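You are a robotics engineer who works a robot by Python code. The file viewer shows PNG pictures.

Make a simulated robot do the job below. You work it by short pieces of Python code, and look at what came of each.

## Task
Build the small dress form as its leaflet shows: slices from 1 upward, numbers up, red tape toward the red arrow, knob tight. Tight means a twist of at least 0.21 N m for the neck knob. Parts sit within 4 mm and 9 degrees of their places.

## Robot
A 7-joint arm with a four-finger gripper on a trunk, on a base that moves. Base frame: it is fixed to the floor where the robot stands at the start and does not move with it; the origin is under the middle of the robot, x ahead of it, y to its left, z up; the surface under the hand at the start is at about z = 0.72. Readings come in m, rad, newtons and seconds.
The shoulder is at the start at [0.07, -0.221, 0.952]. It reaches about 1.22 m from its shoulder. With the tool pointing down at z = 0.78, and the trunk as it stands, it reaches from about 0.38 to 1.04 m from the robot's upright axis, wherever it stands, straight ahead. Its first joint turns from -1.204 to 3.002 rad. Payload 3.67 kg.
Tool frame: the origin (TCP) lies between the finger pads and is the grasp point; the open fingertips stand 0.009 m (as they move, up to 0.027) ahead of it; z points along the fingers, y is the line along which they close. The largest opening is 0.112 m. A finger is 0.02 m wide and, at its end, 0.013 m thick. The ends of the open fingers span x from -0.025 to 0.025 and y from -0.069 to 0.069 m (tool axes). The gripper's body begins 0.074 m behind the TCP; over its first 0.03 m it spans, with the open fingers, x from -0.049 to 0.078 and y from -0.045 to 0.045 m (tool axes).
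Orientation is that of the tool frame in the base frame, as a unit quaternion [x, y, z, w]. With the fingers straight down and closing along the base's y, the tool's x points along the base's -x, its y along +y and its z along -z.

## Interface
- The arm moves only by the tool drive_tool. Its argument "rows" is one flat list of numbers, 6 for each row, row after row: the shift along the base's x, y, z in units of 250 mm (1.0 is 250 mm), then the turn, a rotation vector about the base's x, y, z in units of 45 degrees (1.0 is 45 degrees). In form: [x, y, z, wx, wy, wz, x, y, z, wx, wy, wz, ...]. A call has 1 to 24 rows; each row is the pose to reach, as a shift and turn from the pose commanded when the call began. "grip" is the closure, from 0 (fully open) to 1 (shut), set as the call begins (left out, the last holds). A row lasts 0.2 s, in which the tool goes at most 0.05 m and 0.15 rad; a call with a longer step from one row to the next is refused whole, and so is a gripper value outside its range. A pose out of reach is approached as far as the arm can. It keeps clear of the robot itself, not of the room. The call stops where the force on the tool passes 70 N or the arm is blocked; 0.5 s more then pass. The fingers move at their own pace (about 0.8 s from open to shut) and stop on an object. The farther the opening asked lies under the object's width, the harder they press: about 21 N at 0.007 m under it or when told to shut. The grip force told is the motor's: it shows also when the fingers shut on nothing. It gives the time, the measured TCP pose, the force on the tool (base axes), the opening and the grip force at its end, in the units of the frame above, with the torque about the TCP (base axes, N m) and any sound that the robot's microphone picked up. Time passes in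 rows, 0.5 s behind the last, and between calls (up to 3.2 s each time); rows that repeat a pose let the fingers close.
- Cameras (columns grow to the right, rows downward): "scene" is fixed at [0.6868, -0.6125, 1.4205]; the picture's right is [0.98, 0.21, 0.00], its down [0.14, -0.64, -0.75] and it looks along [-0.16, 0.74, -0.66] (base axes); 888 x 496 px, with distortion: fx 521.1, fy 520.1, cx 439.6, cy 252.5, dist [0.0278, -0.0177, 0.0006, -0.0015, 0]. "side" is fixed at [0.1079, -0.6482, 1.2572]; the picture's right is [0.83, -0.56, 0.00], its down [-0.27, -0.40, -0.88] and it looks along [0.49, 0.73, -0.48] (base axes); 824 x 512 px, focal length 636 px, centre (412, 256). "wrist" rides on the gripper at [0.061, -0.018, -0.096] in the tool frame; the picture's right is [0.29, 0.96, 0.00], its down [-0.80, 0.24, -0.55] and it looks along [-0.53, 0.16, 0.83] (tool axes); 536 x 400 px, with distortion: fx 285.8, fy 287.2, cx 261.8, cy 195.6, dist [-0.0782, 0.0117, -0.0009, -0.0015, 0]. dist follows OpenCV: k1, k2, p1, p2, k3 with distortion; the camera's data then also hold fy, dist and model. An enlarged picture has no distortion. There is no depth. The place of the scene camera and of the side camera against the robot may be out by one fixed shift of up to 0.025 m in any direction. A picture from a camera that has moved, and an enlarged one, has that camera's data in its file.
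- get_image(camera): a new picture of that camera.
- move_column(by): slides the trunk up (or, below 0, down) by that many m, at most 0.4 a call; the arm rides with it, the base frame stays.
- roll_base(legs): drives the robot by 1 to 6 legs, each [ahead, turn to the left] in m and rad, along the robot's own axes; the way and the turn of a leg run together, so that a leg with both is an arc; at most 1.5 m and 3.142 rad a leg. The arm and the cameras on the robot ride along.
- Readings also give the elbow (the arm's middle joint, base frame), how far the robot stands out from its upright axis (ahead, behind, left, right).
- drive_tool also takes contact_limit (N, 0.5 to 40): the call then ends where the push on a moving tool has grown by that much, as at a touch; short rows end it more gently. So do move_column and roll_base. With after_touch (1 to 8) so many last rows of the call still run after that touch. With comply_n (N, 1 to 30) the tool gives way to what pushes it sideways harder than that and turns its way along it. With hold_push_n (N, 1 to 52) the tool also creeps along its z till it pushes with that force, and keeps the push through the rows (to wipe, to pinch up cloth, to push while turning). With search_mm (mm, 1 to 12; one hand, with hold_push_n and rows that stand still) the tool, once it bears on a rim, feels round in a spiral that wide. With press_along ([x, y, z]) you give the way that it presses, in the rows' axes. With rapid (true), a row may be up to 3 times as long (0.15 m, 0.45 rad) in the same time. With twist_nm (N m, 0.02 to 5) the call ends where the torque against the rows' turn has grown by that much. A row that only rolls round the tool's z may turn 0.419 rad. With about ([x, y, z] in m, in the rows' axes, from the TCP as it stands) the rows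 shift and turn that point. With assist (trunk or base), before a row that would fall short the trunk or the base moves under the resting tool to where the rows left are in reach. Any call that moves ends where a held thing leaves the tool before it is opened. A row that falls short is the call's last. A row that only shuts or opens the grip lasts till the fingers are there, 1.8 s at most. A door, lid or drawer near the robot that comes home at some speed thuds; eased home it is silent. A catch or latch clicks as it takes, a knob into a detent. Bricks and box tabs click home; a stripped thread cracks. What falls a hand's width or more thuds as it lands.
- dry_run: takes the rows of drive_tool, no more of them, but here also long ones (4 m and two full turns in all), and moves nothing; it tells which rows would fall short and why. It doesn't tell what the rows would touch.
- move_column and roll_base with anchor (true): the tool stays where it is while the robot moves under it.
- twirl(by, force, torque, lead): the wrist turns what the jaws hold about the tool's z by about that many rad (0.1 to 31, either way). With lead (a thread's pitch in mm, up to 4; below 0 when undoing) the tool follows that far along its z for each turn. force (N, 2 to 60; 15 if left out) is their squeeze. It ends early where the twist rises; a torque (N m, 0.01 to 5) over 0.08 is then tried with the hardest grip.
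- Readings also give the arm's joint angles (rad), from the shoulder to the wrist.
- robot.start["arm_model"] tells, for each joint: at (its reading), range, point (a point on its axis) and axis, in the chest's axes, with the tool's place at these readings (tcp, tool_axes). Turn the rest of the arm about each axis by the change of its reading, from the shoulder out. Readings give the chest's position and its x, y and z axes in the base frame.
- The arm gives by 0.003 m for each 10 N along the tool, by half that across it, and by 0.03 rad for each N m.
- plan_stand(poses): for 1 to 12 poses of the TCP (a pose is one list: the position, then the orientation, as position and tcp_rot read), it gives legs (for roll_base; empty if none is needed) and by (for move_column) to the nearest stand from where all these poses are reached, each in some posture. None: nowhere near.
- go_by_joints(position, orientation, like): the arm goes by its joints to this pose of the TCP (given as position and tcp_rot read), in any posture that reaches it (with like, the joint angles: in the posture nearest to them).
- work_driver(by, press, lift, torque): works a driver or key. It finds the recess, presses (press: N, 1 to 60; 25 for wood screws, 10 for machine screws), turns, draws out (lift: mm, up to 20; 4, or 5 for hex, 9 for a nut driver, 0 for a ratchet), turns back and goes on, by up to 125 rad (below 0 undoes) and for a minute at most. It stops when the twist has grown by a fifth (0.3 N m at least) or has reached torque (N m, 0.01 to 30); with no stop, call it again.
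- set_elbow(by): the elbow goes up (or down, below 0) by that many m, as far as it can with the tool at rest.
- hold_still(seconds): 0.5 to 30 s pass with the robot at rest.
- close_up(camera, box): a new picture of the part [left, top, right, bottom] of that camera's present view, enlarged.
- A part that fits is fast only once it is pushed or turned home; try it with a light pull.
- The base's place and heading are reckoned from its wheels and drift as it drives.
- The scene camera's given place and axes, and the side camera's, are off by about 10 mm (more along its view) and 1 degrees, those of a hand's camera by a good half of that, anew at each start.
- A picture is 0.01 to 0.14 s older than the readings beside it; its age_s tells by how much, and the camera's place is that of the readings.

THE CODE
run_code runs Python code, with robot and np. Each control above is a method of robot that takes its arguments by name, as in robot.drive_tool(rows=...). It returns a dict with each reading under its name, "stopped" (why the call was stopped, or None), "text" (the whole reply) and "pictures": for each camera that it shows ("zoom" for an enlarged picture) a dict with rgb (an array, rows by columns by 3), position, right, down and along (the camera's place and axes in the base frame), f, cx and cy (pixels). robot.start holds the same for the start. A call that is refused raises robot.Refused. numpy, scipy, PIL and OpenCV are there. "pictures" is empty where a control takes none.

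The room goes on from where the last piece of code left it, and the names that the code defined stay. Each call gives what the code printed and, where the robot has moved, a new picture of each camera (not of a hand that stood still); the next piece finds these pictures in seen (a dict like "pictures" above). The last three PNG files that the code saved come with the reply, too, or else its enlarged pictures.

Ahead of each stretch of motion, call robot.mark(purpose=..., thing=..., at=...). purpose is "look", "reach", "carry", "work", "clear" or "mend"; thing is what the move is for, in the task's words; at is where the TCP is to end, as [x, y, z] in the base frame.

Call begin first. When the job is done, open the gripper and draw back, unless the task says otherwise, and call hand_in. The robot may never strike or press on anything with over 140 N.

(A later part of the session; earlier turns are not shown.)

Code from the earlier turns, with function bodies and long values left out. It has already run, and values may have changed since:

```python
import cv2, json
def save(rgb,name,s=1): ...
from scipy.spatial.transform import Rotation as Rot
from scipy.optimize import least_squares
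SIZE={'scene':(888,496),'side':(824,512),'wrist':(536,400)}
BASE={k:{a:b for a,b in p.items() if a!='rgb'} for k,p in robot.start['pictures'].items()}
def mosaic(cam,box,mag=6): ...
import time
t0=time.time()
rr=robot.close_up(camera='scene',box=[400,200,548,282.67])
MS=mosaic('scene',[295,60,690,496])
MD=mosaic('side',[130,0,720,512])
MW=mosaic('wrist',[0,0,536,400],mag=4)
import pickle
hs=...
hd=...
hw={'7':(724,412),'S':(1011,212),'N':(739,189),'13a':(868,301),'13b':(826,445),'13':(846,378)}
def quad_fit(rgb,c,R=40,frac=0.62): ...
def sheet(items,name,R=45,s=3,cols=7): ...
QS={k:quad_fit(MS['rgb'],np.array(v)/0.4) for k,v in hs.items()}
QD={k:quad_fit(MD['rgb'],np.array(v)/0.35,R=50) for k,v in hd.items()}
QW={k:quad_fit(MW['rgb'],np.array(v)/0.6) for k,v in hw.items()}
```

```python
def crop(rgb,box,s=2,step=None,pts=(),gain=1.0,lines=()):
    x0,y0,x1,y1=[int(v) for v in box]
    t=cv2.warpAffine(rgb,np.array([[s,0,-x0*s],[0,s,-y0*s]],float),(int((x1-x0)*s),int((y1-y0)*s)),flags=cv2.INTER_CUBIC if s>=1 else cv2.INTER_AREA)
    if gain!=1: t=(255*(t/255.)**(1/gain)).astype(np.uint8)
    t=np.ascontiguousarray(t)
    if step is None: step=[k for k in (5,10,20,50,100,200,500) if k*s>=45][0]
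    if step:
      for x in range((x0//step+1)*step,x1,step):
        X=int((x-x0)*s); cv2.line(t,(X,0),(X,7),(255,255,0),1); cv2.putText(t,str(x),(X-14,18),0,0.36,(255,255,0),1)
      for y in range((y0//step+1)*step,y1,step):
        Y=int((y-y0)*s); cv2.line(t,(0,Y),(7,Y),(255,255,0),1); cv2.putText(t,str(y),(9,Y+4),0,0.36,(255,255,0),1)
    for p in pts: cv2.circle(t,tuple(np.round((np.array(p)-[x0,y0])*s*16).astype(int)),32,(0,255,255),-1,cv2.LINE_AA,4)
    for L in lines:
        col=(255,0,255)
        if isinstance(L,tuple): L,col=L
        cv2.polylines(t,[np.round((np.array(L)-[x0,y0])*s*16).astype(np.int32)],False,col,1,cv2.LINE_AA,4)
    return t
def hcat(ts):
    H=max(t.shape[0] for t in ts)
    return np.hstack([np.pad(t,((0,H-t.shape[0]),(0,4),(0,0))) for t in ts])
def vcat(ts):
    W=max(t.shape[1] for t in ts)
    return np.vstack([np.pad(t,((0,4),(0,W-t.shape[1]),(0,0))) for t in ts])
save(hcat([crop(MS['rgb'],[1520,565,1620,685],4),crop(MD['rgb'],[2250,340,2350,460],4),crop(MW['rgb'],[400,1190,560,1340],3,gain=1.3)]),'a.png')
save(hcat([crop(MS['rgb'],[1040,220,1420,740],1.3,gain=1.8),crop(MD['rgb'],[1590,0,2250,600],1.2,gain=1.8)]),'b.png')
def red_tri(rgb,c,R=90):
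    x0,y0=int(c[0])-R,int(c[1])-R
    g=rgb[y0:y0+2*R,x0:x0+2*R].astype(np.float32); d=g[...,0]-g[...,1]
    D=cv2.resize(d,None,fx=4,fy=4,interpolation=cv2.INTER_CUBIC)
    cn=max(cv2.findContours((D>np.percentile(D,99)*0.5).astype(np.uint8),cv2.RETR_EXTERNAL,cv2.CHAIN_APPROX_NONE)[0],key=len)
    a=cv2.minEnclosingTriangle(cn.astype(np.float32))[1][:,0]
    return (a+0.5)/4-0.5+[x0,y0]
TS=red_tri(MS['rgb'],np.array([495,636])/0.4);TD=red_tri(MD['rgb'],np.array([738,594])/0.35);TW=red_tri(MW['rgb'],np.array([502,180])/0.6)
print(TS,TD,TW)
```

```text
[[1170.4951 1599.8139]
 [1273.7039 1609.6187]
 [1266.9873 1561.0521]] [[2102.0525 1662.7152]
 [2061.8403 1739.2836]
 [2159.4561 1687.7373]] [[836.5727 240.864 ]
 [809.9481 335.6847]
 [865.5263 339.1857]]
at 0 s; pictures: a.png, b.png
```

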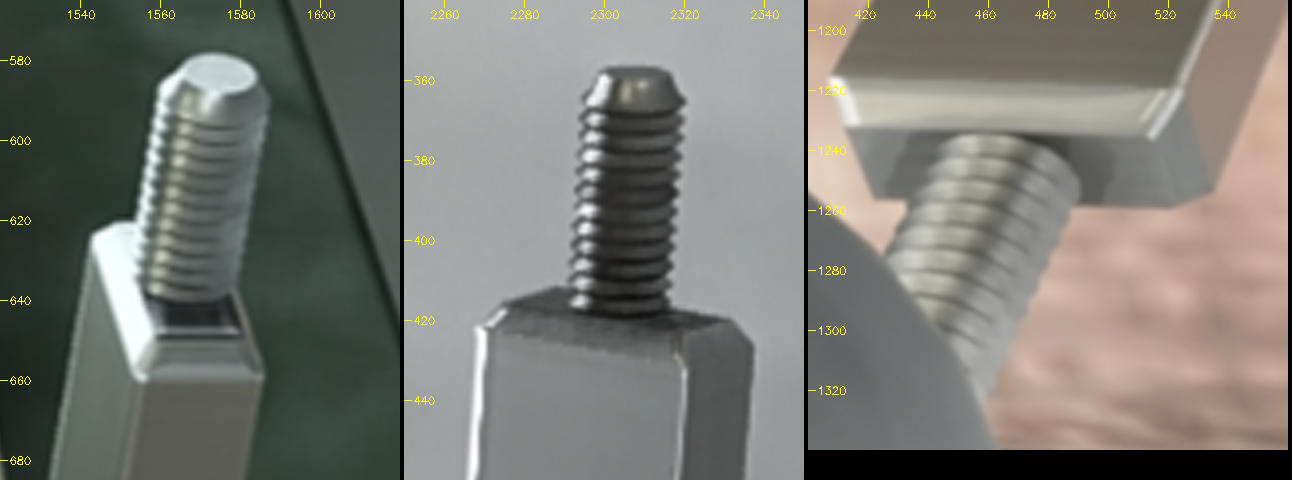

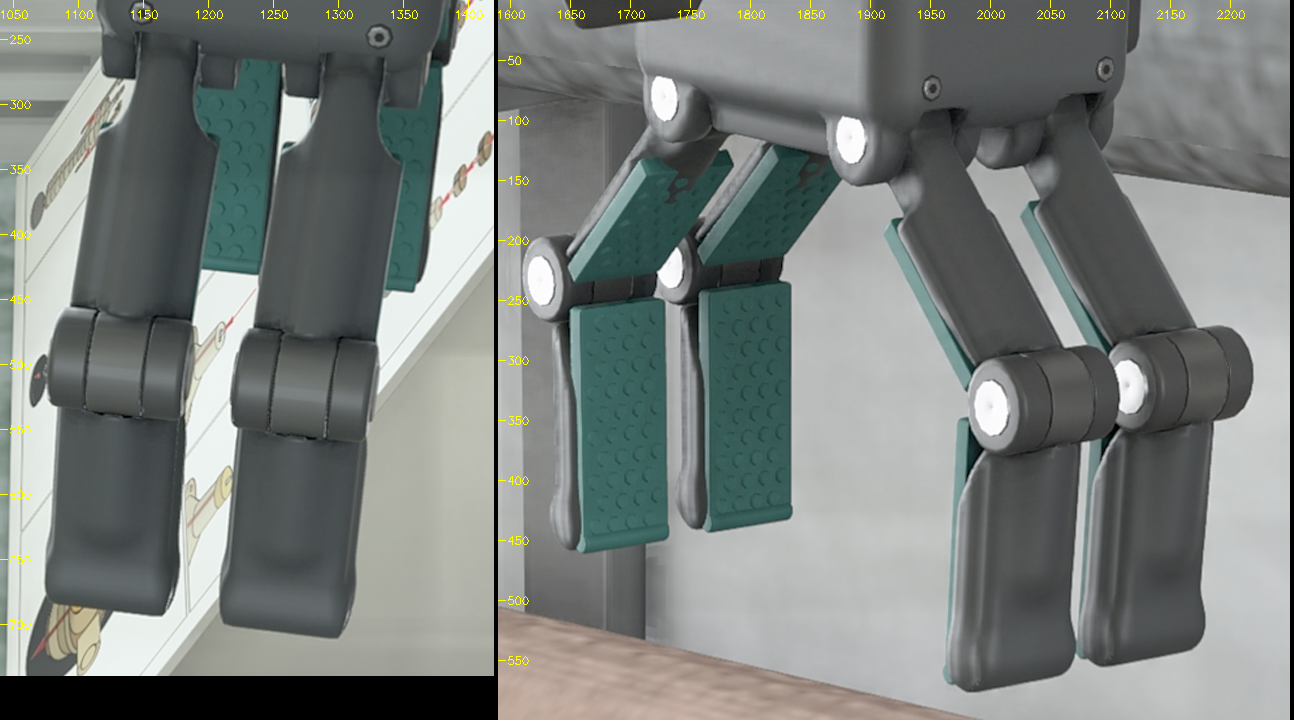

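```python
def camR(c): return np.array([c['right'],c['down'],c['along']]).T
def orth(R): return Rot.from_matrix(R).as_matrix()
def projRt(R,t,c,P):
    q=(np.atleast_2d(P)-t)@R
    return np.c_[c['f']*q[:,0]/q[:,2]+c['cx'],c['f']*q[:,1]/q[:,2]+c['cy']]
def qc(q):
    # diagonal intersection
    h=np.c_[q,np.ones(4)]; x=np.cross(np.cross(h[0],h[2]),np.cross(h[1],h[3])); return x[:2]/x[2]
obs=[]
for k,q in QS.items(): obs.append((0,k,qc(q),0.5))
for k,q in QD.items(): obs.append((1,k,qc(q),0.5))
for k,q in QW.items(): obs.append((2,k,qc(q),0.5))
obs+=[(0,'t0',TS[0],1.2),(0,'t1',TS[1],.8),(0,'t2',TS[2],.8),(1,'t0',TD[1],1.2),(1,'t1',TD[2],.8),(1,'t2',TD[0],.8),(2,'t0',TW[0],1.2),(2,'t1',TW[1],.8),(2,'t2',TW[2],.8)]
obs+=[(0,'stud',(1574.7,583.3),.7),(1,'stud',(2307.7,358.2),.7)]
obs+=[(0,'r1',(1555,659.5),1),(1,'r1',(2319.7,432),1),(2,'r1',(407.5,1216),1.5),(0,'r2',(1542.8,626),1),(1,'r2',(2268.7,423),1),(2,'r2',(524,1220.5),1.5)]
obs+=[(0,'s1',(1148.5,229),2),(1,'s1',(1951.7,73.3),1),(0,'s2',(1331,247.5),1),(1,'s2',(2096,57.5),1)]
pads=[(1,(1,1,1),(1660,460)),(1,(1,-1,1),(1731.7,448.3)),(1,(-1,1,1),(1765,442.5)),(1,(-1,-1,1),(1834,431)),(1,(1,1,-1),(1964,568)),(1,(-1,1,-1),(2074,547.5))]
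pads+=[(2,a,np.array(b)/0.6) for a,b in [((1,1,-1),(267,200)),((1,-1,-1),(267,331)),((-1,1,-1),(267,386)),((-1,-1,-1),(267,480)),((1,1,1),(988,401)),((1,-1,1),(924,497)),((-1,1,1),(897,537)),((-1,-1,1),(847,608))]]
CAMS=[MS,MD,MW]
names=sorted({o[1] for o in obs})
def tri(rays):
    A=np.zeros((3,3));b=np.zeros(3)
    for o,d in rays:
        d=d/np.linalg.norm(d); M=np.eye(3)-np.outer(d,d); A+=M; b+=M@o
    return np.linalg.solve(A,b)
def ray0(c,p): return c['position'],camR(c)@np.array([(p[0]-c['cx'])/c['f'],(p[1]-c['cy'])/c['f'],1])
P0=np.array([tri([ray0(CAMS[o[0]],o[2]) for o in obs if o[1]==n]) for n in names])
T0p=np.array(robot.start['position']); T0R=Rot.from_quat(robot.start['tcp_rot']).as_matrix()
flat=['1','2','3','4','5','6','7','8','9','10','11','12']
def unpack(x):
    C=[(Rot.from_rotvec(x[6*i:6*i+3]).as_matrix()@orth(camR(CAMS[i])),CAMS[i]['position']+x[6*i+3:6*i+6]+(x[18:21] if i<2 else 0)) for i in range(3)]
    return C,x[21:24],x[24:].reshape(-1,3)
def res(x,useflat=True):
    C,pp,P=unpack(x); r=[]
    for ci,n,p,s in obs: r+=list((projRt(*C[ci],CAMS[ci],P[names.index(n)])[0]-p)/s)
    for ci,(a,b,c),p in pads:
        X=T0p+T0R@np.array([a*0.015+b*pp[0],c*pp[1],pp[2]])
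        r+=list((projRt(*C[ci],CAMS[ci],X)[0]-p)/(3 if ci==1 else 5))
    for i,(sr,st) in enumerate([(0.012,0.008),(0.012,0.008),(0.008,0.004)]):
        r+=list(x[6*i:6*i+3]/sr)+list(x[6*i+3:6*i+6]/st)
    r+=list(x[18:21]/0.015)
    r+=[(pp[0]-0.009)/0.002,(pp[1]-0.0561)/0.0005,(pp[2]-0.009)/0.0007]
    if useflat:
        z=np.array([P[names.index(n),2] for n in flat]); r+=list((z-z.mean())/0.0003)
    return np.array(r)
x0=np.r_[np.zeros(21),0.009,0.056,0.009,P0.ravel()]
for uf in (False,True):
    sol=least_squares(res,x0,args=(uf,),x_scale=0.001)
    C,pp,P=unpack(sol.x); print('cost',sol.cost,len(sol.fun)-len(x0)); print(sol.x[:21].reshape(-1,3),pp)
    print({n:tuple(np.round(p,4).tolist()) for n,p in zip(names,P)})
print(np.round(sol.fun[:2*len(obs)+2*len(pads)],1))
```

```text
cost 9.908059791910425 74
[[-0.0062 -0.007   0.0078]
 [-0.001   0.0015  0.0009]
 [-0.004   0.0024 -0.0099]
 [-0.0013  0.0011 -0.0023]
 [ 0.0024 -0.     -0.0088]
 [ 0.0009  0.004  -0.0057]
 [-0.0082  0.0094 -0.005 ]] [0.0099 0.0567 0.0088]
{'1': (0.4519, 0.1907, 0.7404), '10': (0.4664, 0.3414, 0.7402), '11': (0.7541, -0.1709, 0.7409), '12': (0.5115, 0.053, 0.7406), '13': (0.7084, 0.2211, 0.7404), '13a': (0.6588, 0.2112, 0.7404), '13b': (0.7582, 0.2308, 0.7405), '2': (0.4701, -0.2307, 0.7408), '3': (0.3602, 0.3223, 0.7401), '4': (0.5598, -0.0783, 0.7407), '5': (0.82, -0.0071, 0.7407), '6': (0.4092, 0.0316, 0.7405), '7': (0.7541, 0.1555, 0.7405), '8': (0.6124, -0.209, 0.7408), '9': (0.4467, -0.0808, 0.7406), 'N': (0.6199, 0.1125, 0.7484), 'P': (0.8441, -0.1477, 0.7312), 'S': (0.5907, 0.2659, 0.7363), 'r1': (0.6974, -0.0075, 1.0507), 'r2': (0.6942, 0.0059, 1.0506), 's1': (0.6015, 0.0065, 1.132), 's2': (0.6392, 0.0066, 1.132), 'stud': (0.6991, 0.0002, 1.0652), 't0': (0.6372, -0.0147, 0.7334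), 't1': (0.6666, -0.0173, 0.7399), 't2': (0.6625, 0.0005, 0.7398)}
cost 9.997204852745254 86
[[-0.0054 -0.0065  0.0082]
 [-0.0009  0.0015  0.0007]
 [-0.0031  0.0029 -0.0097]
 [-0.0013  0.0011 -0.0022]
 [ 0.0032  0.0005 -0.0085]
 [ 0.001   0.0039 -0.0057]
 [-0.0078  0.0092 -0.0054]] [0.0099 0.0567 0.0088]
{'1': (0.4517, 0.1908, 0.7407), '10': (0.4662, 0.3415, 0.7406), '11': (0.754, -0.1706, 0.7406), '12': (0.5114, 0.0532, 0.7407), '13': (0.7082, 0.2212, 0.7406), '13a': (0.6586, 0.2114, 0.7406), '13b': (0.7579, 0.231, 0.7406), '2': (0.4701, -0.2304, 0.7406), '3': (0.36, 0.3224, 0.7406), '4': (0.5597, -0.0781, 0.7407), '5': (0.8198, -0.0068, 0.7406), '6': (0.409, 0.0317, 0.7407), '7': (0.7538, 0.1557, 0.7406), '8': (0.6123, -0.2087, 0.7406), '9': (0.4466, -0.0806, 0.7406), 'N': (0.6198, 0.1127, 0.7485), 'P': (0.8439, -0.1474, 0.731), 'S': (0.5905, 0.266, 0.7366), 'r1': (0.6974, -0.0075, 1.0506), 'r2': (0.6942, 0.0059, 1.0505), 's1': (0.6016, 0.0064, 1.1319), 's2': (0.6393, 0.0065, 1.132), 'stud': (0.6991, 0.0002, 1.0651), 't0': (0.637, -0.0145, 0.7334), 't1': (0.6664, -0.0171, 0.7399), 't2': (0.6623, 0.0007, 0.7398)}
[ 0.   0.3  0.1  0.3 -0.  -0.3 -0.1 -0.3  0.  -0.   0.   0.1  0.   0.2 -0.2  0.  -0.   0.  -0.   0.  -0.1 -0.2 -0.  -0.   0.1  0.3 -0.2  0.   0.1  0.1  0.
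  0.1  0.  -0.2 -0.2 -0.2 -0.1 -0.2  0.2  0.2  0.1  0.1  0.   0.  -0.1 -0.1 -0.1 -0.1  0.2  0.1  0.  -0.   0.  -0.1  0.1  0.1  0.  -0.  -0.2 -0.1  0.1  0.1
  0.2 -0.1 -0.1 -0.1  0.1  0.1 -0.   0.   0.1  0.3  0.1  0.2  0.2 -0.2 -0.1  0.   0.  -0.1 -0.   0.  -0.5  0.1  0.4  0.2  0.5 -0.5  0.1 -0.  -0.5 -0.1 -0.1
  0.4  0.1  0.4 -0.3 -0.  -0.3 -0.3  0.   0.1 -0.  -0.1 -0.6 -0.2  0.6  0.4  0.3  0.4  0.4 -0.7  0.3 -0.1 -0.  -0.7  0.   0.2 -0.  -0.1  0.1  0.3 -0.2 -0.3
  0.2  0.2 -0.2  0.3  0.5  0.3  0.2  0.4 -0.9  0.  -0.6 -0.2  0.  -0.3  0.  -0.6 -0.   0.1 -0.1  1.  -0.7  0.3  0.1 -0.4 -0.1  0.2  0.6  0.8]
at 0 s; pictures: none, as the robot has not moved
```

```python
PT=dict(zip(names,P))
CAL={'scene':C[0],'side':C[1]}
# wrist camera in tool frame
WR=T0R.T@C[2][0]; Wt=T0R.T@(C[2][1]-T0p); print(Wt,WR.T)
for M,c in zip(CAMS,C): M['R'],M['t']=c
def proj(c,P): return projRt(c['R'],c['t'],c,P)
def ray(c,p): return c['t'],c['R']@np.array([(p[0]-c['cx'])/c['f'],(p[1]-c['cy'])/c['f'],1])
def onz(c,p,z):
    o,d=ray(c,p); return o+d*(z-o[2])/d[2]
def ortho(c,z,xr,yr,res=0.0005):
    # picture: right = +x, up = +y
    xs=np.arange(xr[0],xr[1],res); ys=np.arange(yr[1],yr[0],-res)
    X,Y=np.meshgrid(xs,ys); uv=proj(c,np.c_[X.ravel(),Y.ravel(),np.full(X.size,z)]).astype(np.float32).reshape(*X.shape,2)
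    return cv2.remap(c['rgb'],uv[...,0],uv[...,1],cv2.INTER_LINEAR)
def oticks(im,xr,yr,res,step=0.05):
    im=np.ascontiguousarray(im)
    for x in np.arange(np.ceil(xr[0]/step)*step,xr[1],step):
        X=int(round((x-xr[0])/res)); cv2.line(im,(X,0),(X,8),(255,255,0),1); cv2.putText(im,'%.2f'%x,(X-14,20),0,0.4,(255,255,0),1)
    for y in np.arange(np.ceil(yr[0]/step)*step,yr[1],step):
        Y=int(round((yr[1]-y)/res)); cv2.line(im,(0,Y),(8,Y),(255,255,0),1); cv2.putText(im,'%.2f'%y,(10,Y+4),0,0.4,(255,255,0),1)
    return im
xr,yr=(0.25,0.95),(-0.32,0.70)
save(oticks(ortho(MS,0.7406,xr,yr,0.0008),xr,yr,0.0008),'a.png')
HOLE={}
for k in PT:
    out=[]
    for M,Q in ((MS,QS),(MD,QD),(MW,QW)):
        if k in Q:
            q=np.array([onz(M,p,PT[k][2]) for p in Q[k]])[:,:2]
            e=np.roll(q,-1,0)-q; L=np.linalg.norm(e,axis=1); i=0 if L[0]+L[2]>L[1]+L[3] else 1
            d=e[i]-e[i+2]; a=np.degrees(np.arctan2(d[1],d[0]))%180
            out.append((round((L[i]+L[i+2])*500,1),round((L[1-i]+L[3-i])*500,1),round(a,1)))
    if out: print(k,PT[k],[tuple(float(v) for v in o) for o in out]); HOLE[k]=out
```

```text
[ 0.0596 -0.0152 -0.091 ] [[ 0.2812  0.9596 -0.004 ]
 [-0.7985  0.2317 -0.5555]
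 [-0.5322  0.1594  0.8315]]
1 [0.4517 0.1908 0.7407] [(14.7, 7.9, 67.7), (14.5, 7.8, 67.3)]
10 [0.4662 0.3415 0.7406] [(14.5, 7.7, 105.1), (14.5, 7.5, 104.8)]
11 [ 0.754  -0.1706  0.7406] [(14.6, 7.8, 98.8), (14.5, 7.4, 98.9)]
12 [0.5114 0.0532 0.7407] [(14.7, 7.7, 112.1), (14.6, 7.5, 112.3)]
13 [0.7082 0.2212 0.7406] [(14.4, 7.5, 11.4), (14.5, 7.6, 11.3)]
13a [0.6586 0.2114 0.7406] [(6.8, 6.7, 10.5), (6.5, 6.4, 100.8), (6.7, 6.6, 101.2)]
13b [0.7579 0.231  0.7406] [(6.7, 6.7, 10.6), (6.4, 6.3, 101.6), (6.6, 6.5, 102.2)]
2 [ 0.4701 -0.2304  0.7406] [(14.6, 7.7, 111.7), (14.6, 7.5, 111.8)]
3 [0.36   0.3224 0.7406] [(14.5, 7.7, 100.1), (14.5, 7.5, 100.2)]
4 [ 0.5597 -0.0781  0.7407] [(14.6, 7.8, 32.4), (14.5, 7.7, 32.5)]
5 [ 0.8198 -0.0068  0.7406] [(14.6, 7.7, 102.7), (14.4, 7.4, 102.6)]
6 [0.409  0.0317 0.7407] [(14.6, 7.8, 85.2), (14.5, 7.7, 85.0)]
7 [0.7538 0.1557 0.7406] [(14.7, 7.7, 17.2), (14.4, 7.6, 17.3), (14.4, 7.6, 17.4)]
8 [ 0.6123 -0.2087  0.7406] [(14.6, 7.8, 97.4), (14.5, 7.5, 97.4)]
9 [ 0.4466 -0.0806  0.7406] [(14.6, 7.8, 103.2), (14.5, 7.6, 103.3)]
N [0.6198 0.1127 0.7485] [(14.5, 7.5, 28.4), (14.1, 7.5, 28.5), (14.3, 7.5, 28.2)]
P [ 0.8439 -0.1474  0.731 ] [(14.7, 7.8, 101.3), (14.8, 7.4, 101.2)]
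S [0.5905 0.266  0.7366] [(14.7, 7.6, 14.1), (14.4, 7.6, 14.0), (14.5, 7.6, 13.6)]
at 0 s; pictures: a.png
```

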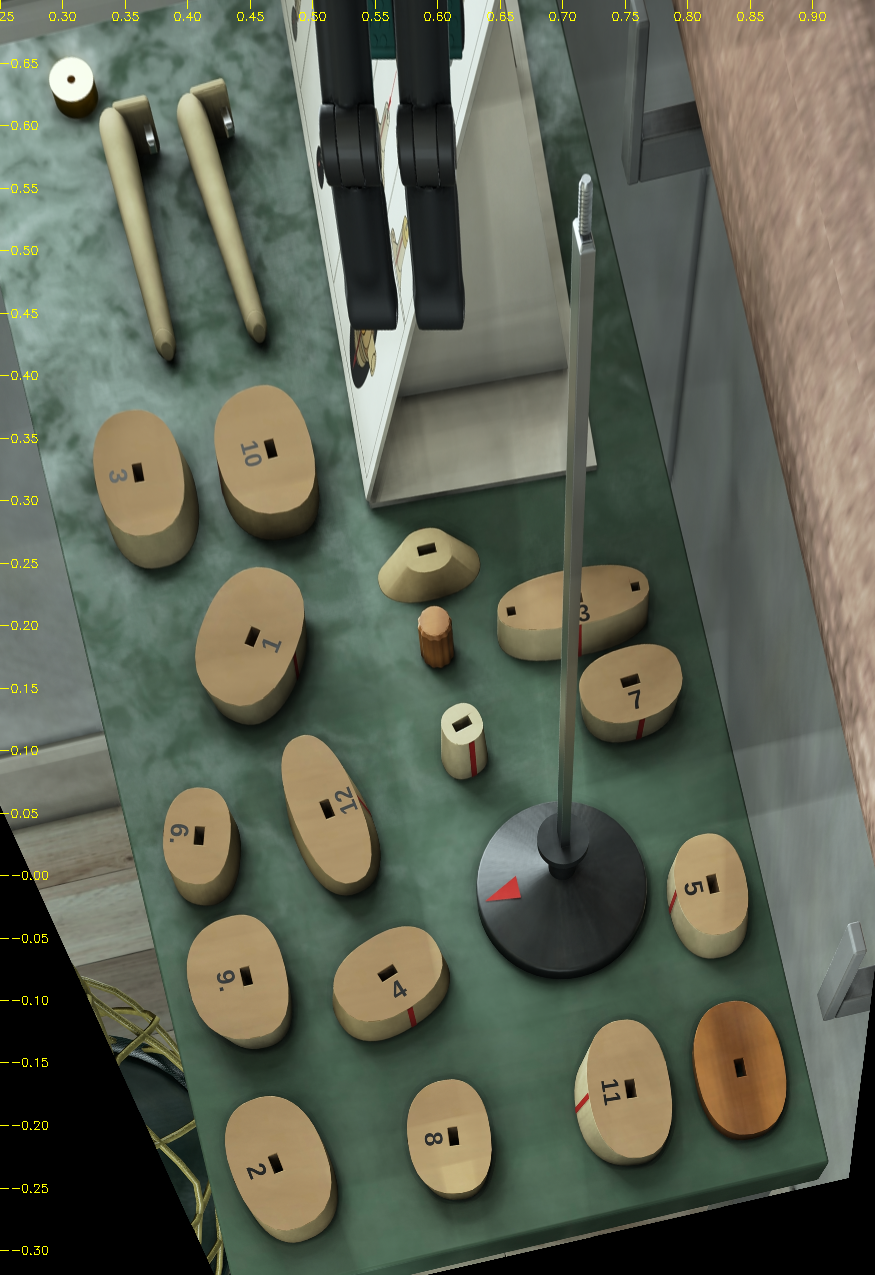

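```python
TAPE={'P':191.3,'1':337.5,'2':201.75,'3':190.15,'4':302.45,'5':192.65,'6':175.1,'7':287.3,'8':187.4,'9':193.25,'10':194.95,'11':188.85,'12':22.2,'13':281.35,'S':104.0,'N':298.4}
def uv(a): a=np.radians(a); return np.array([np.cos(a),np.sin(a),0.])
Z=np.array([0,0,1.])
def plane_view(c,o,ex,ey,xr,yr,res):
    xs=np.arange(xr[0],xr[1],res); ys=np.arange(yr[1],yr[0],-res)
    X,Y=np.meshgrid(xs,ys); Pp=o+X.reshape(-1,1)*ex+Y.reshape(-1,1)*ey
    m=proj(c,Pp).astype(np.float32).reshape(*X.shape,2)
    return cv2.remap(c['rgb'],m[...,0],m[...,1],cv2.INTER_LINEAR)
def grid(im,xr,yr,res,step=0.01,lab=None,a=0.25):
    g=im.copy()
    for x in np.arange(np.ceil(xr[0]/step)*step,xr[1],step):
        X=int(round((x-xr[0])/res)); cv2.line(g,(X,0),(X,im.shape[0]),(255,255,0) if abs(x)<1e-6 else (255,255,255),1)
    for y in np.arange(np.ceil(yr[0]/step)*step,yr[1],step):
        Y=int(round((yr[1]-y)/res)); cv2.line(g,(0,Y),(im.shape[1],Y),(255,255,0) if abs(y)<1e-6 else (255,255,255),1)
    g=cv2.addWeighted(im,1-a,g,a,0)
    if lab: cv2.putText(g,lab,(3,16),0,0.55,(255,255,0),2)
    return g
# tape ends: intersect with the vertical plane through the hole along the tape direction
ts=[]
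for k,M in [('1',MS),('2',MD),('3',MD),('4',MS),('5',MD),('6',MD),('7',MS),('8',MD),('10',MD),('11',MD),('11',MS),('13',MD),('N',MS),('N',MD),('4',MD),('7',MD)]:
    o=PT[k].copy(); o[2]=0.72
    xr,yr=(-0.0,0.06),(-0.005,0.032)
    ts.append(grid(plane_view(M,o,uv(TAPE[k]),Z,xr,yr,0.0002),xr,yr,0.0002,0.005,k))
save(vcat([hcat(ts[i:i+4]) for i in range(0,16,4)]),'a.png')
ts=[]
for k in TAPE:
    xr,yr=(-0.07,0.07),(-0.05,0.055)
    e=uv(TAPE[k]); ex=uv(TAPE[k]-90)
    A=plane_view(MS,PT[k],ex,e,xr,yr,0.0004);B=plane_view(MD,PT[k],ex,e,xr,yr,0.0004)
    ts.append(grid(cv2.addWeighted(A,.5,B,.5,0),xr,yr,0.0004,0.01,k))
save(vcat([hcat(ts[i:i+4]) for i in range(0,16,4)]),'b.png')
```

```text
at 0 s; pictures: a.png, b.png
```

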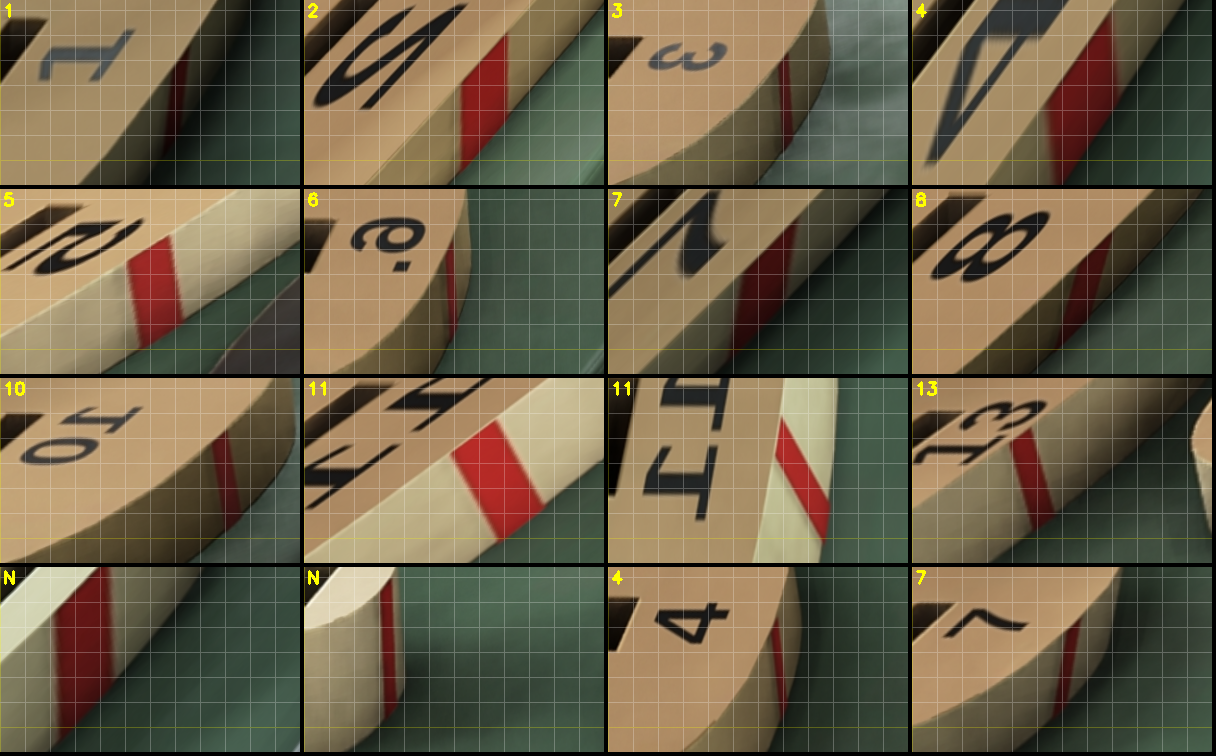

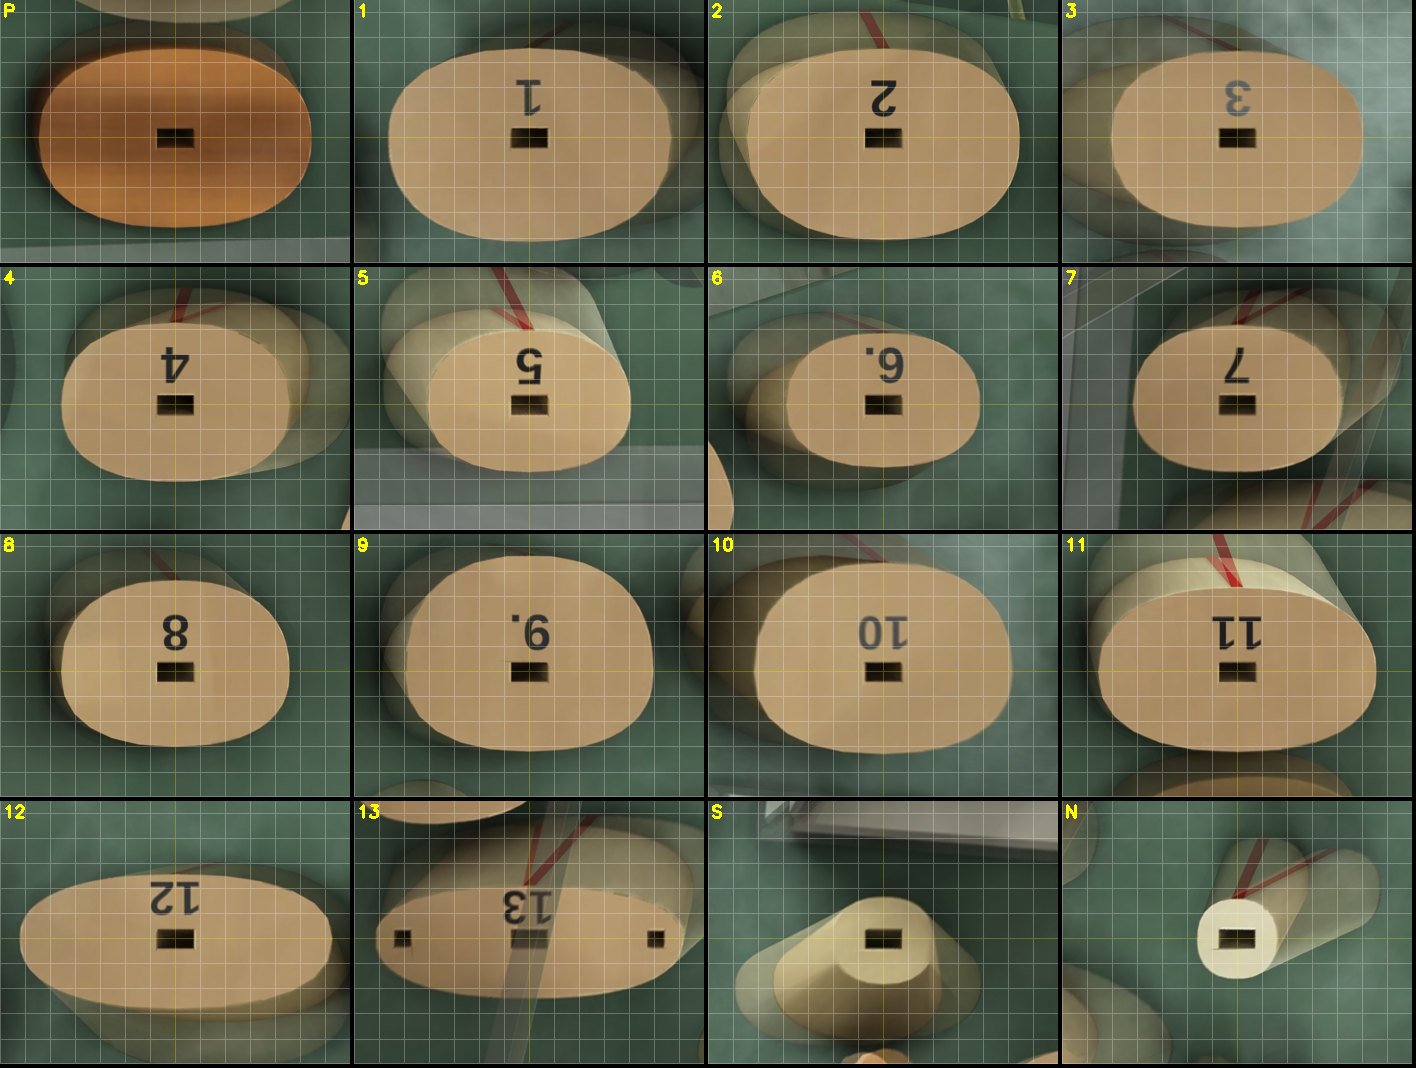

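```python
def zoom(cam,box):
    rr=robot.close_up(camera=cam,box=[float(v) for v in box]); z=dict(rr['pictures']['zoom']); z['cam']=cam
    if cam in CAL: z['R'],z['t']=CAL[cam]
    return z
zs=zoom('scene',[640,357,888,496]); zd=zoom('side',[560,130,824,512])
save(crop(zs['rgb'],[0,0,888,496],1.3),'a.png'); save(crop(zd['rgb'],[0,0,824,512],1.6),'b.png')
def onplane(c,p,o,n):
    a,d=ray(c,p); return a+d*((o-a)@n)/(d@n)
for p in [(1728,82),(1884,115),(1626,233),(2001,340)]:
    print(T0R.T@(onplane(MD,p,T0p+T0R@[0.0275,0,0],T0R[:,0])-T0p))
save(crop(robot.start['pictures']['scene']['rgb'],[420,0,580,190],5,gain=1.8),'c.png')
```

```text
[ 0.0275  0.0263 -0.0779]
[ 0.0275 -0.0295 -0.0783]
[ 0.0275  0.0666 -0.0407]
[ 0.0275 -0.0703 -0.0406]
at 0 s; pictures: a.png, b.png, c.png
```

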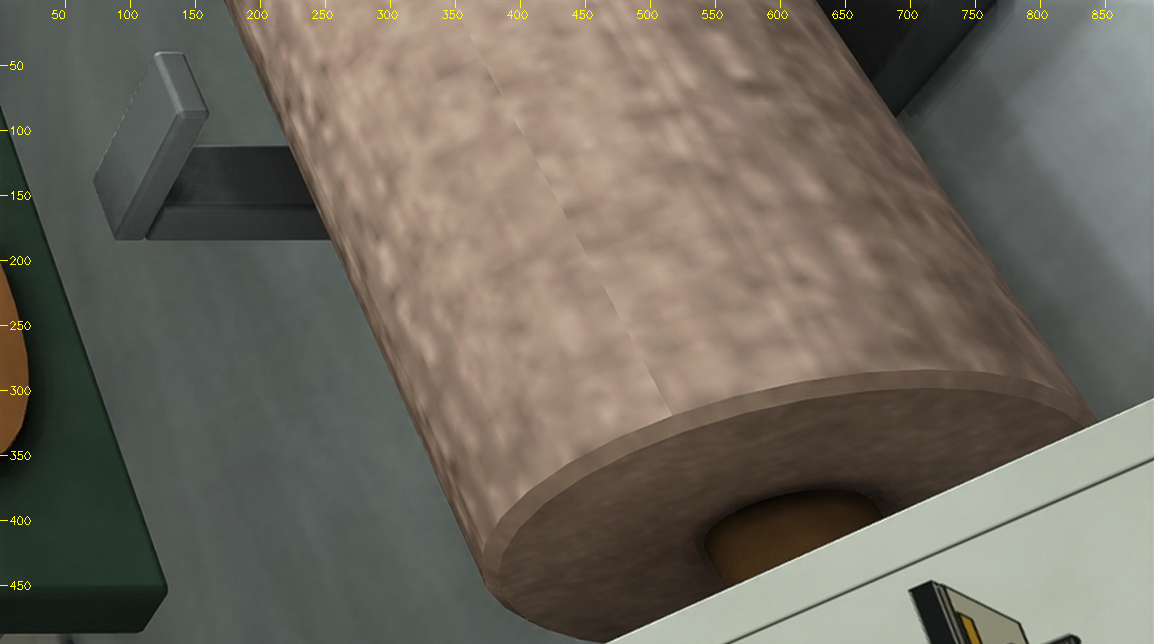

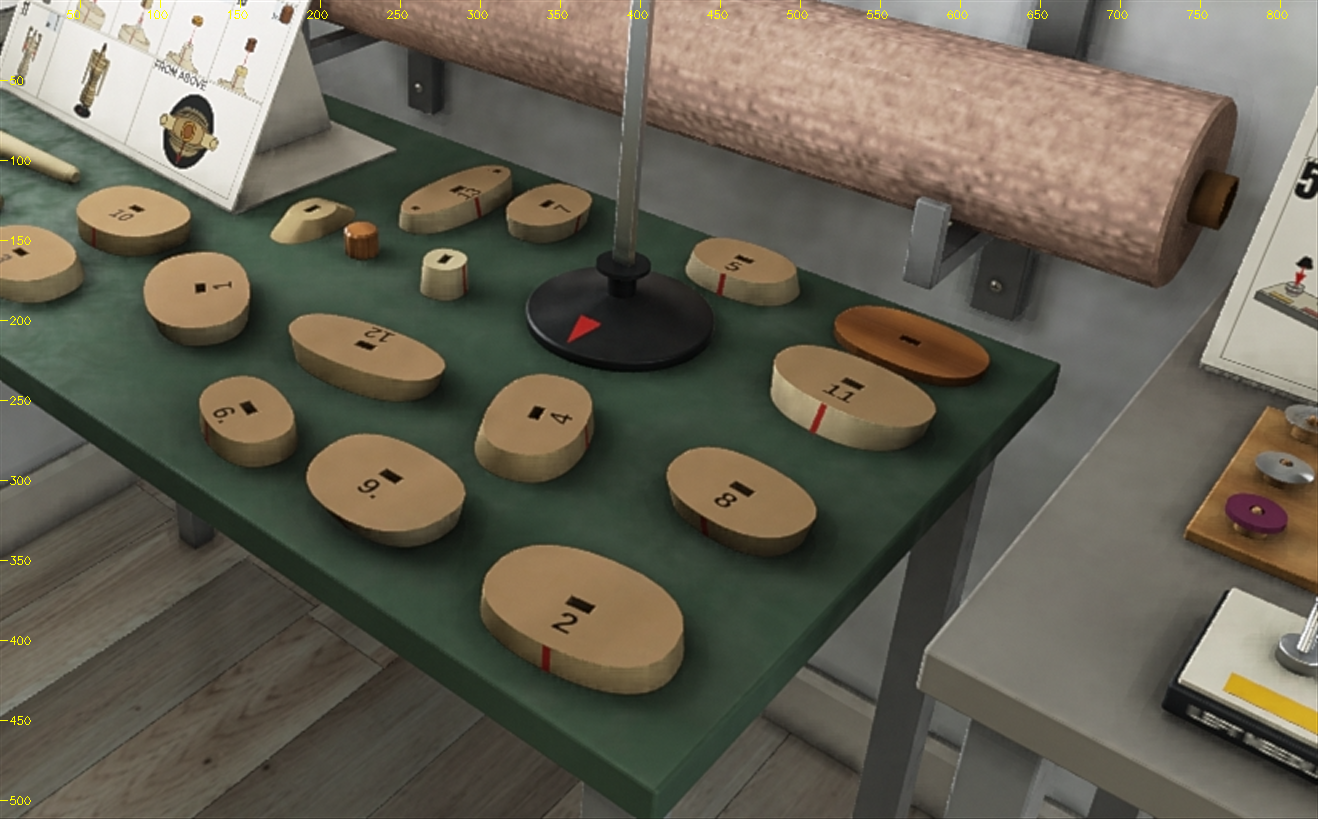

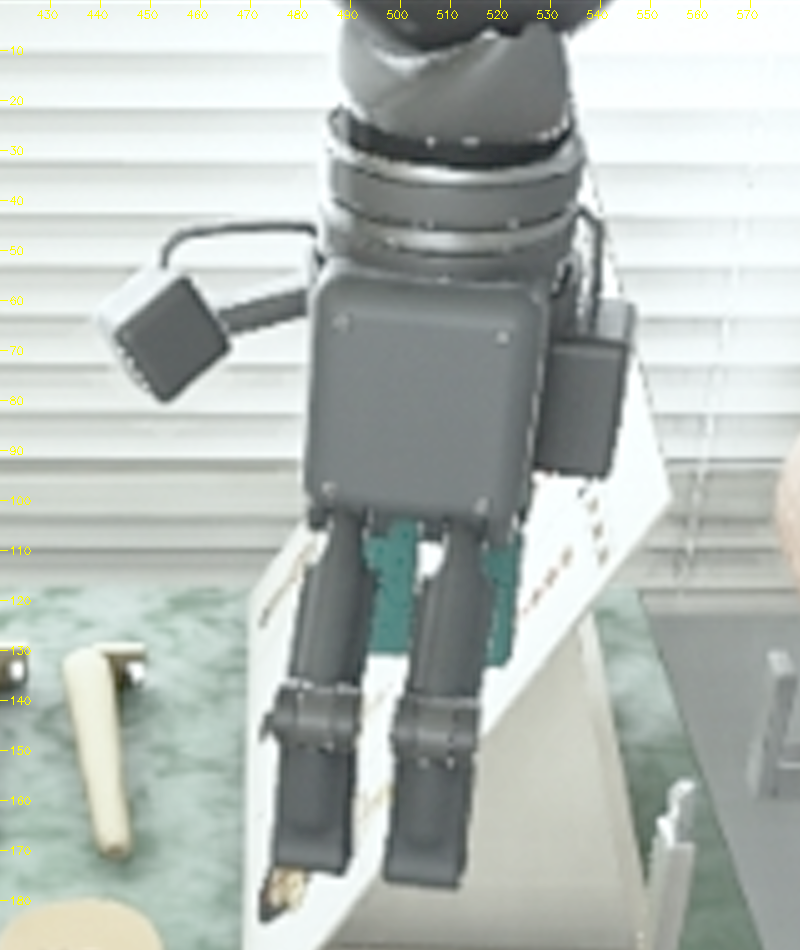

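```python
def plane_of(c,p,q):
    o,a=ray(c,p); _,b=ray(c,q); n=np.cross(a,b); return o,n/np.linalg.norm(n)
o,n=plane_of(zs,(467,496),(888,306.5))
A=onplane(zd,(751,228),o,n);B=onplane(zd,(824,53),o,n); print('other leaflet edge',A,B)
o2,n2=plane_of(zd,(751,228),(824,53)); print(onplane(zs,(467,496),o2,n2),onplane(zs,(888,306.5),o2,n2))
zt=A[2]-0.003
print('other table',[onz(zd,p,zt) for p in [(578,408),(750,200),(824,508)]], 'board',[onz(zd,p,zt+0.01) for p in [(742,333),(792,255)]])
print('green table corners',[onz(zd,p,0.7228) for p in [(408,492),(661,228)]],onz(MS,np.array((186,138))/0.4,0.7228),onz(MS,np.array((607,140))/0.4,0.7228))
print('bracket top',tri([ray(zs,(135,88)),ray(zd,(588,129))]),tri([ray(MS,np.array((673,176))/0.4),ray(MD,np.array((449,0))/0.35)]))
print('roll end centre',tri([ray(zs,(620,430)),ray(zd,(750,125))]))
print('leaflet corners',tri([ray(MS,np.array((418,355))/0.4),ray(MD,np.array((394,478))/0.35)]),tri([ray(MS,np.array((620,92))/0.4),ray(MD,np.array((512,151))/0.35)]),onz(MD,np.array((160,354))/0.35,0.726))
RC=np.array([0.6991,0.0002,0]); RY=193.4
def circ(c,r,z,n=60): a=np.linspace(0,2*np.pi,n); return np.c_[c[0]+r*np.cos(a),c[1]+r*np.sin(a),np.full(n,z)]
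def rect(c,yaw,a,b,z):
    e=uv(yaw);f=uv(yaw+90); c=np.array([c[0],c[1],z]); return np.array([c+i*b*e+j*a*f for i,j in [(1,1),(1,-1),(-1,-1),(-1,1),(1,1)]])
L=[circ(RC,0.02,0.7668),rect(RC,RY,0.007,0.0035,0.7668),circ(RC,0.0675,0.7228),circ(RC,0.066,0.731)]
save(hcat([crop(MS['rgb'],[1130,1390,1670,1830],1.2,gain=1.6,lines=[proj(MS,l) for l in L]),crop(MD['rgb'],[1930,1420,2500,1840],1.2,gain=1.6,lines=[proj(MD,l) for l in L])]),'a.png')
save(hcat([crop(MS['rgb'],[1320,1420,1510,1600],3,gain=1.8,lines=[proj(MS,l) for l in L]),crop(MD['rgb'],[2120,1450,2320,1620],3,gain=1.8,lines=[proj(MD,l) for l in L])]),'b.png')
zg=zoom('scene',[430,0,570,110])
xr,yr=(-0.10,0.07),(-0.02,0.24)
save(grid((255*(plane_view(zg,T0p+[0,-0.015,0],np.array([1.,0,0]),Z,xr,yr,0.0003)/255.)**0.55).astype(np.uint8),xr,yr,0.0003),'c.png')
```

```text
other leaflet edge [ 0.8873 -0.3211  0.788 ] [ 0.9774 -0.2987  0.9447]
[ 0.9488 -0.3058  0.8949] [ 1.0067 -0.2914  0.9956]
other table [array([ 0.5496, -0.3806,  0.785 ]), array([ 0.9434, -0.289 ,  0.785 ]), array([ 0.6089, -0.5289,  0.785 ])] board [array([ 0.7185, -0.4073,  0.795 ]), array([ 0.8625, -0.3723,  0.795 ])]
green table corners [array([ 0.4329, -0.33  ,  0.7228]), array([ 0.915 , -0.2191,  0.7228])] [0.1958 0.6854 0.7228] [0.6817 0.7951 0.7228]
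bracket top [ 0.909  -0.1095  0.802 ] [0.6766 0.2848 1.042 ]
roll end centre [ 1.0433 -0.225   0.8172]
leaflet corners [0.5411 0.3166 0.7292] [0.6851 0.3429 0.9868] [0.4723 0.7291 0.726 ]
at 0 s; pictures: a.png, b.png, c.png
```

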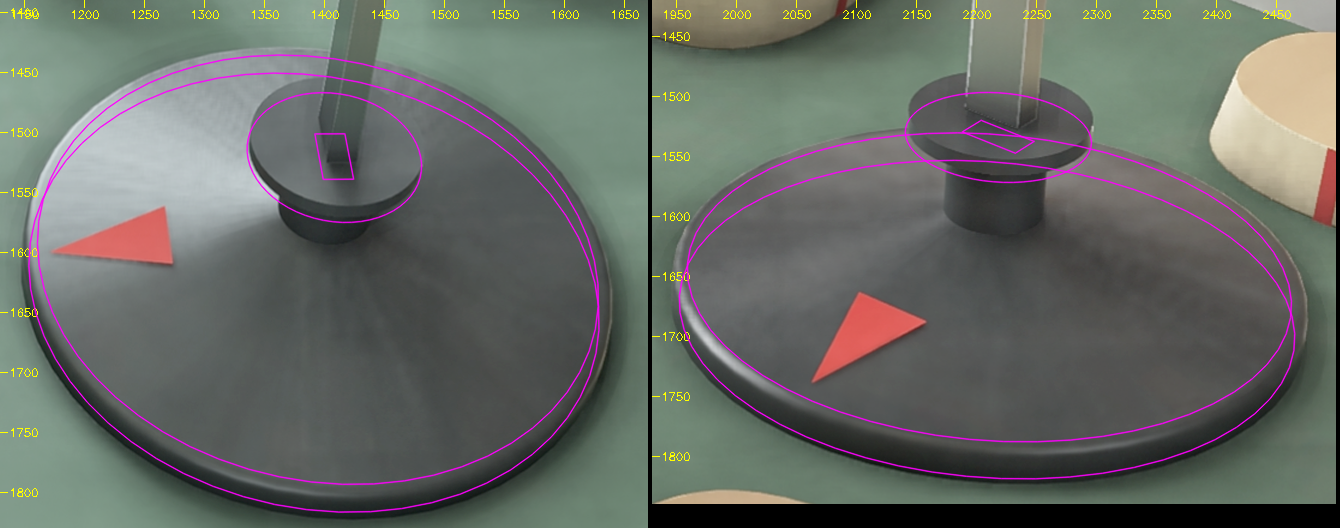

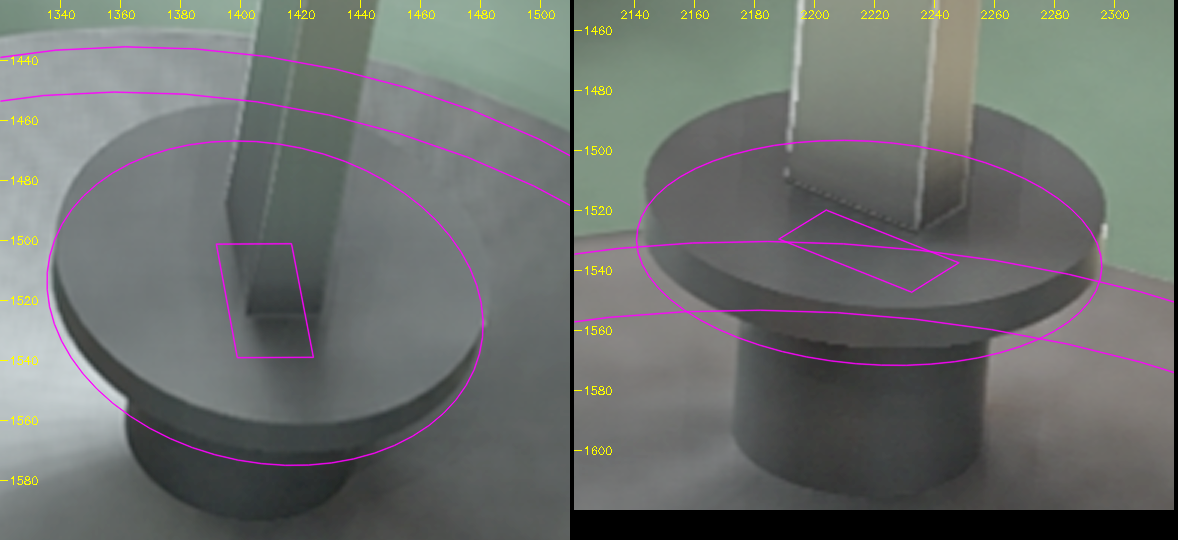

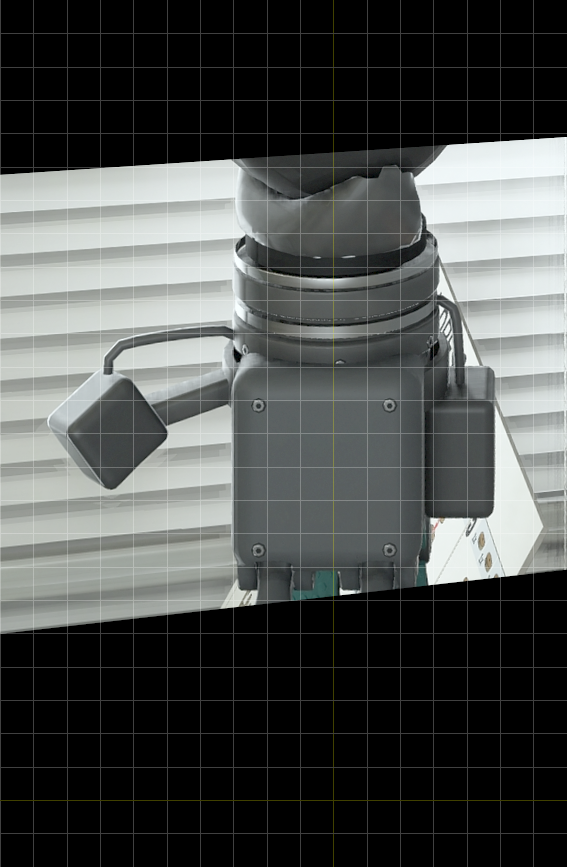

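```python
AM=robot.start['arm_model']; QA=np.array(AM['at']); QR=np.array(AM['range']); AP=np.array(AM['point']); AX=np.array(AM['axis']); AX/=np.linalg.norm(AX,axis=1)[:,None]
TCP0=np.array(AM['tcp']); TR0=orth(np.array(AM['tool_axes']).T)
CH=np.array(robot.start['chest position'])
def fk(q,ch=None):
    ch=CH if ch is None else ch
    R=np.eye(3); t=np.zeros(3); pts=[];axs=[]
    for i in range(7):
        pts.append(R@AP[i]+t+ch); axs.append(R@AX[i])
        Ri=Rot.from_rotvec(AX[i]*(q[i]-QA[i])).as_matrix()
        t=t+R@(AP[i]-Ri@AP[i]); R=R@Ri
    return R@TCP0+t+ch,R@TR0,np.array(pts),np.array(axs)
def ik(p,R,q0,ch=None,it=100,mid=0.0):
    q=np.array(q0,float)
    for k in range(it):
        pp,RR,pts,axs=fk(q,ch)
        e=np.r_[p-pp,0.3*Rot.from_matrix(R@RR.T).as_rotvec()]
        J=np.vstack([np.cross(axs,pp-pts).T,0.3*axs.T])
        Ji=J.T@np.linalg.inv(J@J.T+1e-4*np.eye(6))
        g=(np.exp(-(q-QR[:,0])/0.2)-np.exp(-(QR[:,1]-q)/0.2))*mid
        dq=Ji@e+(np.eye(7)-Ji@J)@g
        m=np.abs(dq).max(); dq*=min(1,0.3/max(m,1e-9))
        q=np.clip(q+dq,QR[:,0],QR[:,1])
        if m<1e-4: break
    return q,np.linalg.norm(e)
def Rpt(phi,th):
    h=uv(phi); t=np.radians(th); z=-np.sin(t)*h-np.cos(t)*Z; x=-np.cos(t)*h+np.sin(t)*Z
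    return np.array([x,np.cross(z,x),z]).T
def ztip(w): return -0.078+np.sqrt(0.055**2-(w/2-0.0156)**2)+0.0497
rng=np.random.default_rng(0)
def sols(p,R,n=25):
    out=[]
    for i in range(n):
        q0=QA+rng.normal(0,1,7)*[.3,.4,.5,.3,1.8,1.2,2]; q0=np.clip(q0,QR[:,0]+.1,QR[:,1]-.1)
        q,e=ik(p,R,q0,mid=0.3,it=80)
        if e<2e-3:
            key=(q[5]>0,q[4]>0,q[6]>0)
            out.append((key,np.minimum(q-QR[:,0],QR[:,1]-q).min(),q))
    best={}
    for k,m,q in out:
        if k not in best or m>best[k][0]: best[k]=(m,q)
    return best
def show(lab,p,R):
    print(lab)
    for k,(m,q) in sols(np.array(p),R).items(): print('   m=%.2f'%m,np.round(q,2),'elbow',np.round(fk(q)[2][3],2))
for k,phi in [('P',-79),('1',67.5),('1',247.5),('2',-68),('3',-80),('4',212.5),('7',197.3)]:
    show('%s %s'%(k,phi),[*PT[k][:2],0.757],Rpt(phi,47))
for phi in (-76.6,103.4):
    for z in (1.11,0.83): show('rod %s %s'%(phi,z),[0.699,0,z],Rpt(phi,47))
```

```text
P -79
   m=0.98 [ 1.95  0.64  0.83  1.41 -0.23 -1.03  1.48] elbow [ 0.48 -0.51  1.09]
   m=0.88 [ 2.09  0.5   0.52  1.41  0.11 -1.02  1.25] elbow [ 0.49 -0.46  1.15]
   m=0.60 [ 1.46  0.77  1.66  1.41  2.26  1.26 -1.26] elbow [ 0.47 -0.56  0.91]
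   m=0.51 [ 2.19  0.12 -0.02  1.41 -2.35  1.21 -2.32] elbow [ 0.51 -0.28  1.22]
1 67.5
   m=0.18 [ 2.02 -0.22  1.11  1.7  -0.76 -1.74  0.43] elbow [ 0.53 -0.07  1.15]
1 247.5
   m=0.08 [ 2.62 -0.23  0.65  2.44  2.69 -0.62 -0.08] elbow [ 0.35 -0.08  1.37]
   m=0.08 [1.71 0.41 1.34 2.44 0.75 0.9  1.18] elbow [ 0.56 -0.4   1.01]
   m=0.08 [ 1.7   0.42  1.34  2.44 -2.39 -0.9  -1.96] elbow [ 0.56 -0.4   1.01]
   m=0.01 [ 2.74 -0.39  0.6   2.44 -0.62  0.72 -2.94] elbow [ 0.28 -0.01  1.38]
2 -68
   m=0.24 [ 2.64  0.89  0.1   2.27 -0.2  -0.81  1.18] elbow [ 0.26 -0.62  1.23]
   m=0.24 [ 2.61  0.34 -0.2   2.27 -2.6   0.91 -2.73] elbow [ 0.35 -0.4   1.35]
   m=0.24 [ 2.57  0.19 -0.27  2.27  0.7  -1.01  0.25] elbow [ 0.37 -0.33  1.36]
3 -80
   m=0.27 [1.77 0.13 1.32 2.24 1.1  0.54 0.67] elbow [ 0.58 -0.26  1.05]
   m=0.05 [ 2.6  -0.35  0.82  2.24 -1.09  0.51 -2.91] elbow [ 0.34 -0.02  1.35]
   m=0.04 [ 0.47 -0.18  2.22  2.25 -2.33 -1.81  2.96] elbow [ 0.32 -0.1   0.51]
   m=0.27 [ 1.92  0.09  1.22  2.25 -2.14 -0.39 -2.29] elbow [ 0.56 -0.23  1.12]
   m=0.24 [ 2.38 -0.17  0.93  2.24  2.38 -0.26 -0.26] elbow [ 0.44 -0.11  1.3 ]
4 212.5
7 197.3
   m=0.57 [ 2.06  0.19  0.96  1.95 -2.27 -0.91 -1.29] elbow [ 0.54 -0.29  1.17]
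   m=0.57 [1.96 0.24 1.06 1.95 0.85 1.   1.76] elbow [ 0.55 -0.32  1.13]
rod -76.6 1.11
   m=0.43 [ 2.53  0.5   0.77  1.64  0.05 -1.1   1.77] elbow [ 0.36 -0.45  1.32]
   m=0.74 [ 2.07  0.69  1.48  1.64 -0.55 -1.22  2.26] elbow [ 0.44 -0.52  1.15]
   m=0.52 [ 1.81  0.67  1.85  1.64  2.35  1.36 -0.71] elbow [ 0.49 -0.52  1.06]
   m=0.21 [ 2.76  0.12  0.24  1.64 -2.48  1.27 -1.85] elbow [ 0.3  -0.27  1.42]
rod -76.6 0.83
   m=0.69 [ 2.24  0.53  0.7   1.83 -0.03 -0.74  1.53] elbow [ 0.45 -0.46  1.22]
   m=0.49 [ 2.46  0.11  0.22  1.83 -2.38  0.93 -2.24] elbow [ 0.43 -0.27  1.33]
   m=0.68 [ 1.55  0.77  1.65  1.83  2.18  1.06 -0.89] elbow [ 0.47 -0.56  0.95]
   m=0.65 [ 2.32  0.43  0.56  1.83  0.2  -0.75  1.35] elbow [ 0.44 -0.42  1.26]
rod 103.4 1.11
   m=0.27 [ 2.63 -0.03  0.79  1.55 -1.01 -1.74 -0.89] elbow [ 0.35 -0.18  1.39]
   m=0.26 [ 2.63 -0.02  0.79  1.55  2.13  1.74  2.25] elbow [ 0.35 -0.18  1.39]
rod 103.4 0.83
   m=0.38 [ 2.27 -0.02  0.8   1.74 -1.24 -1.59 -0.48] elbow [ 0.48 -0.19  1.27]
   m=0.35 [ 2.31 -0.05  0.76  1.74  1.95  1.54  2.64] elbow [ 0.47 -0.17  1.28]
at 0 s; pictures: none, as the robot has not moved
```

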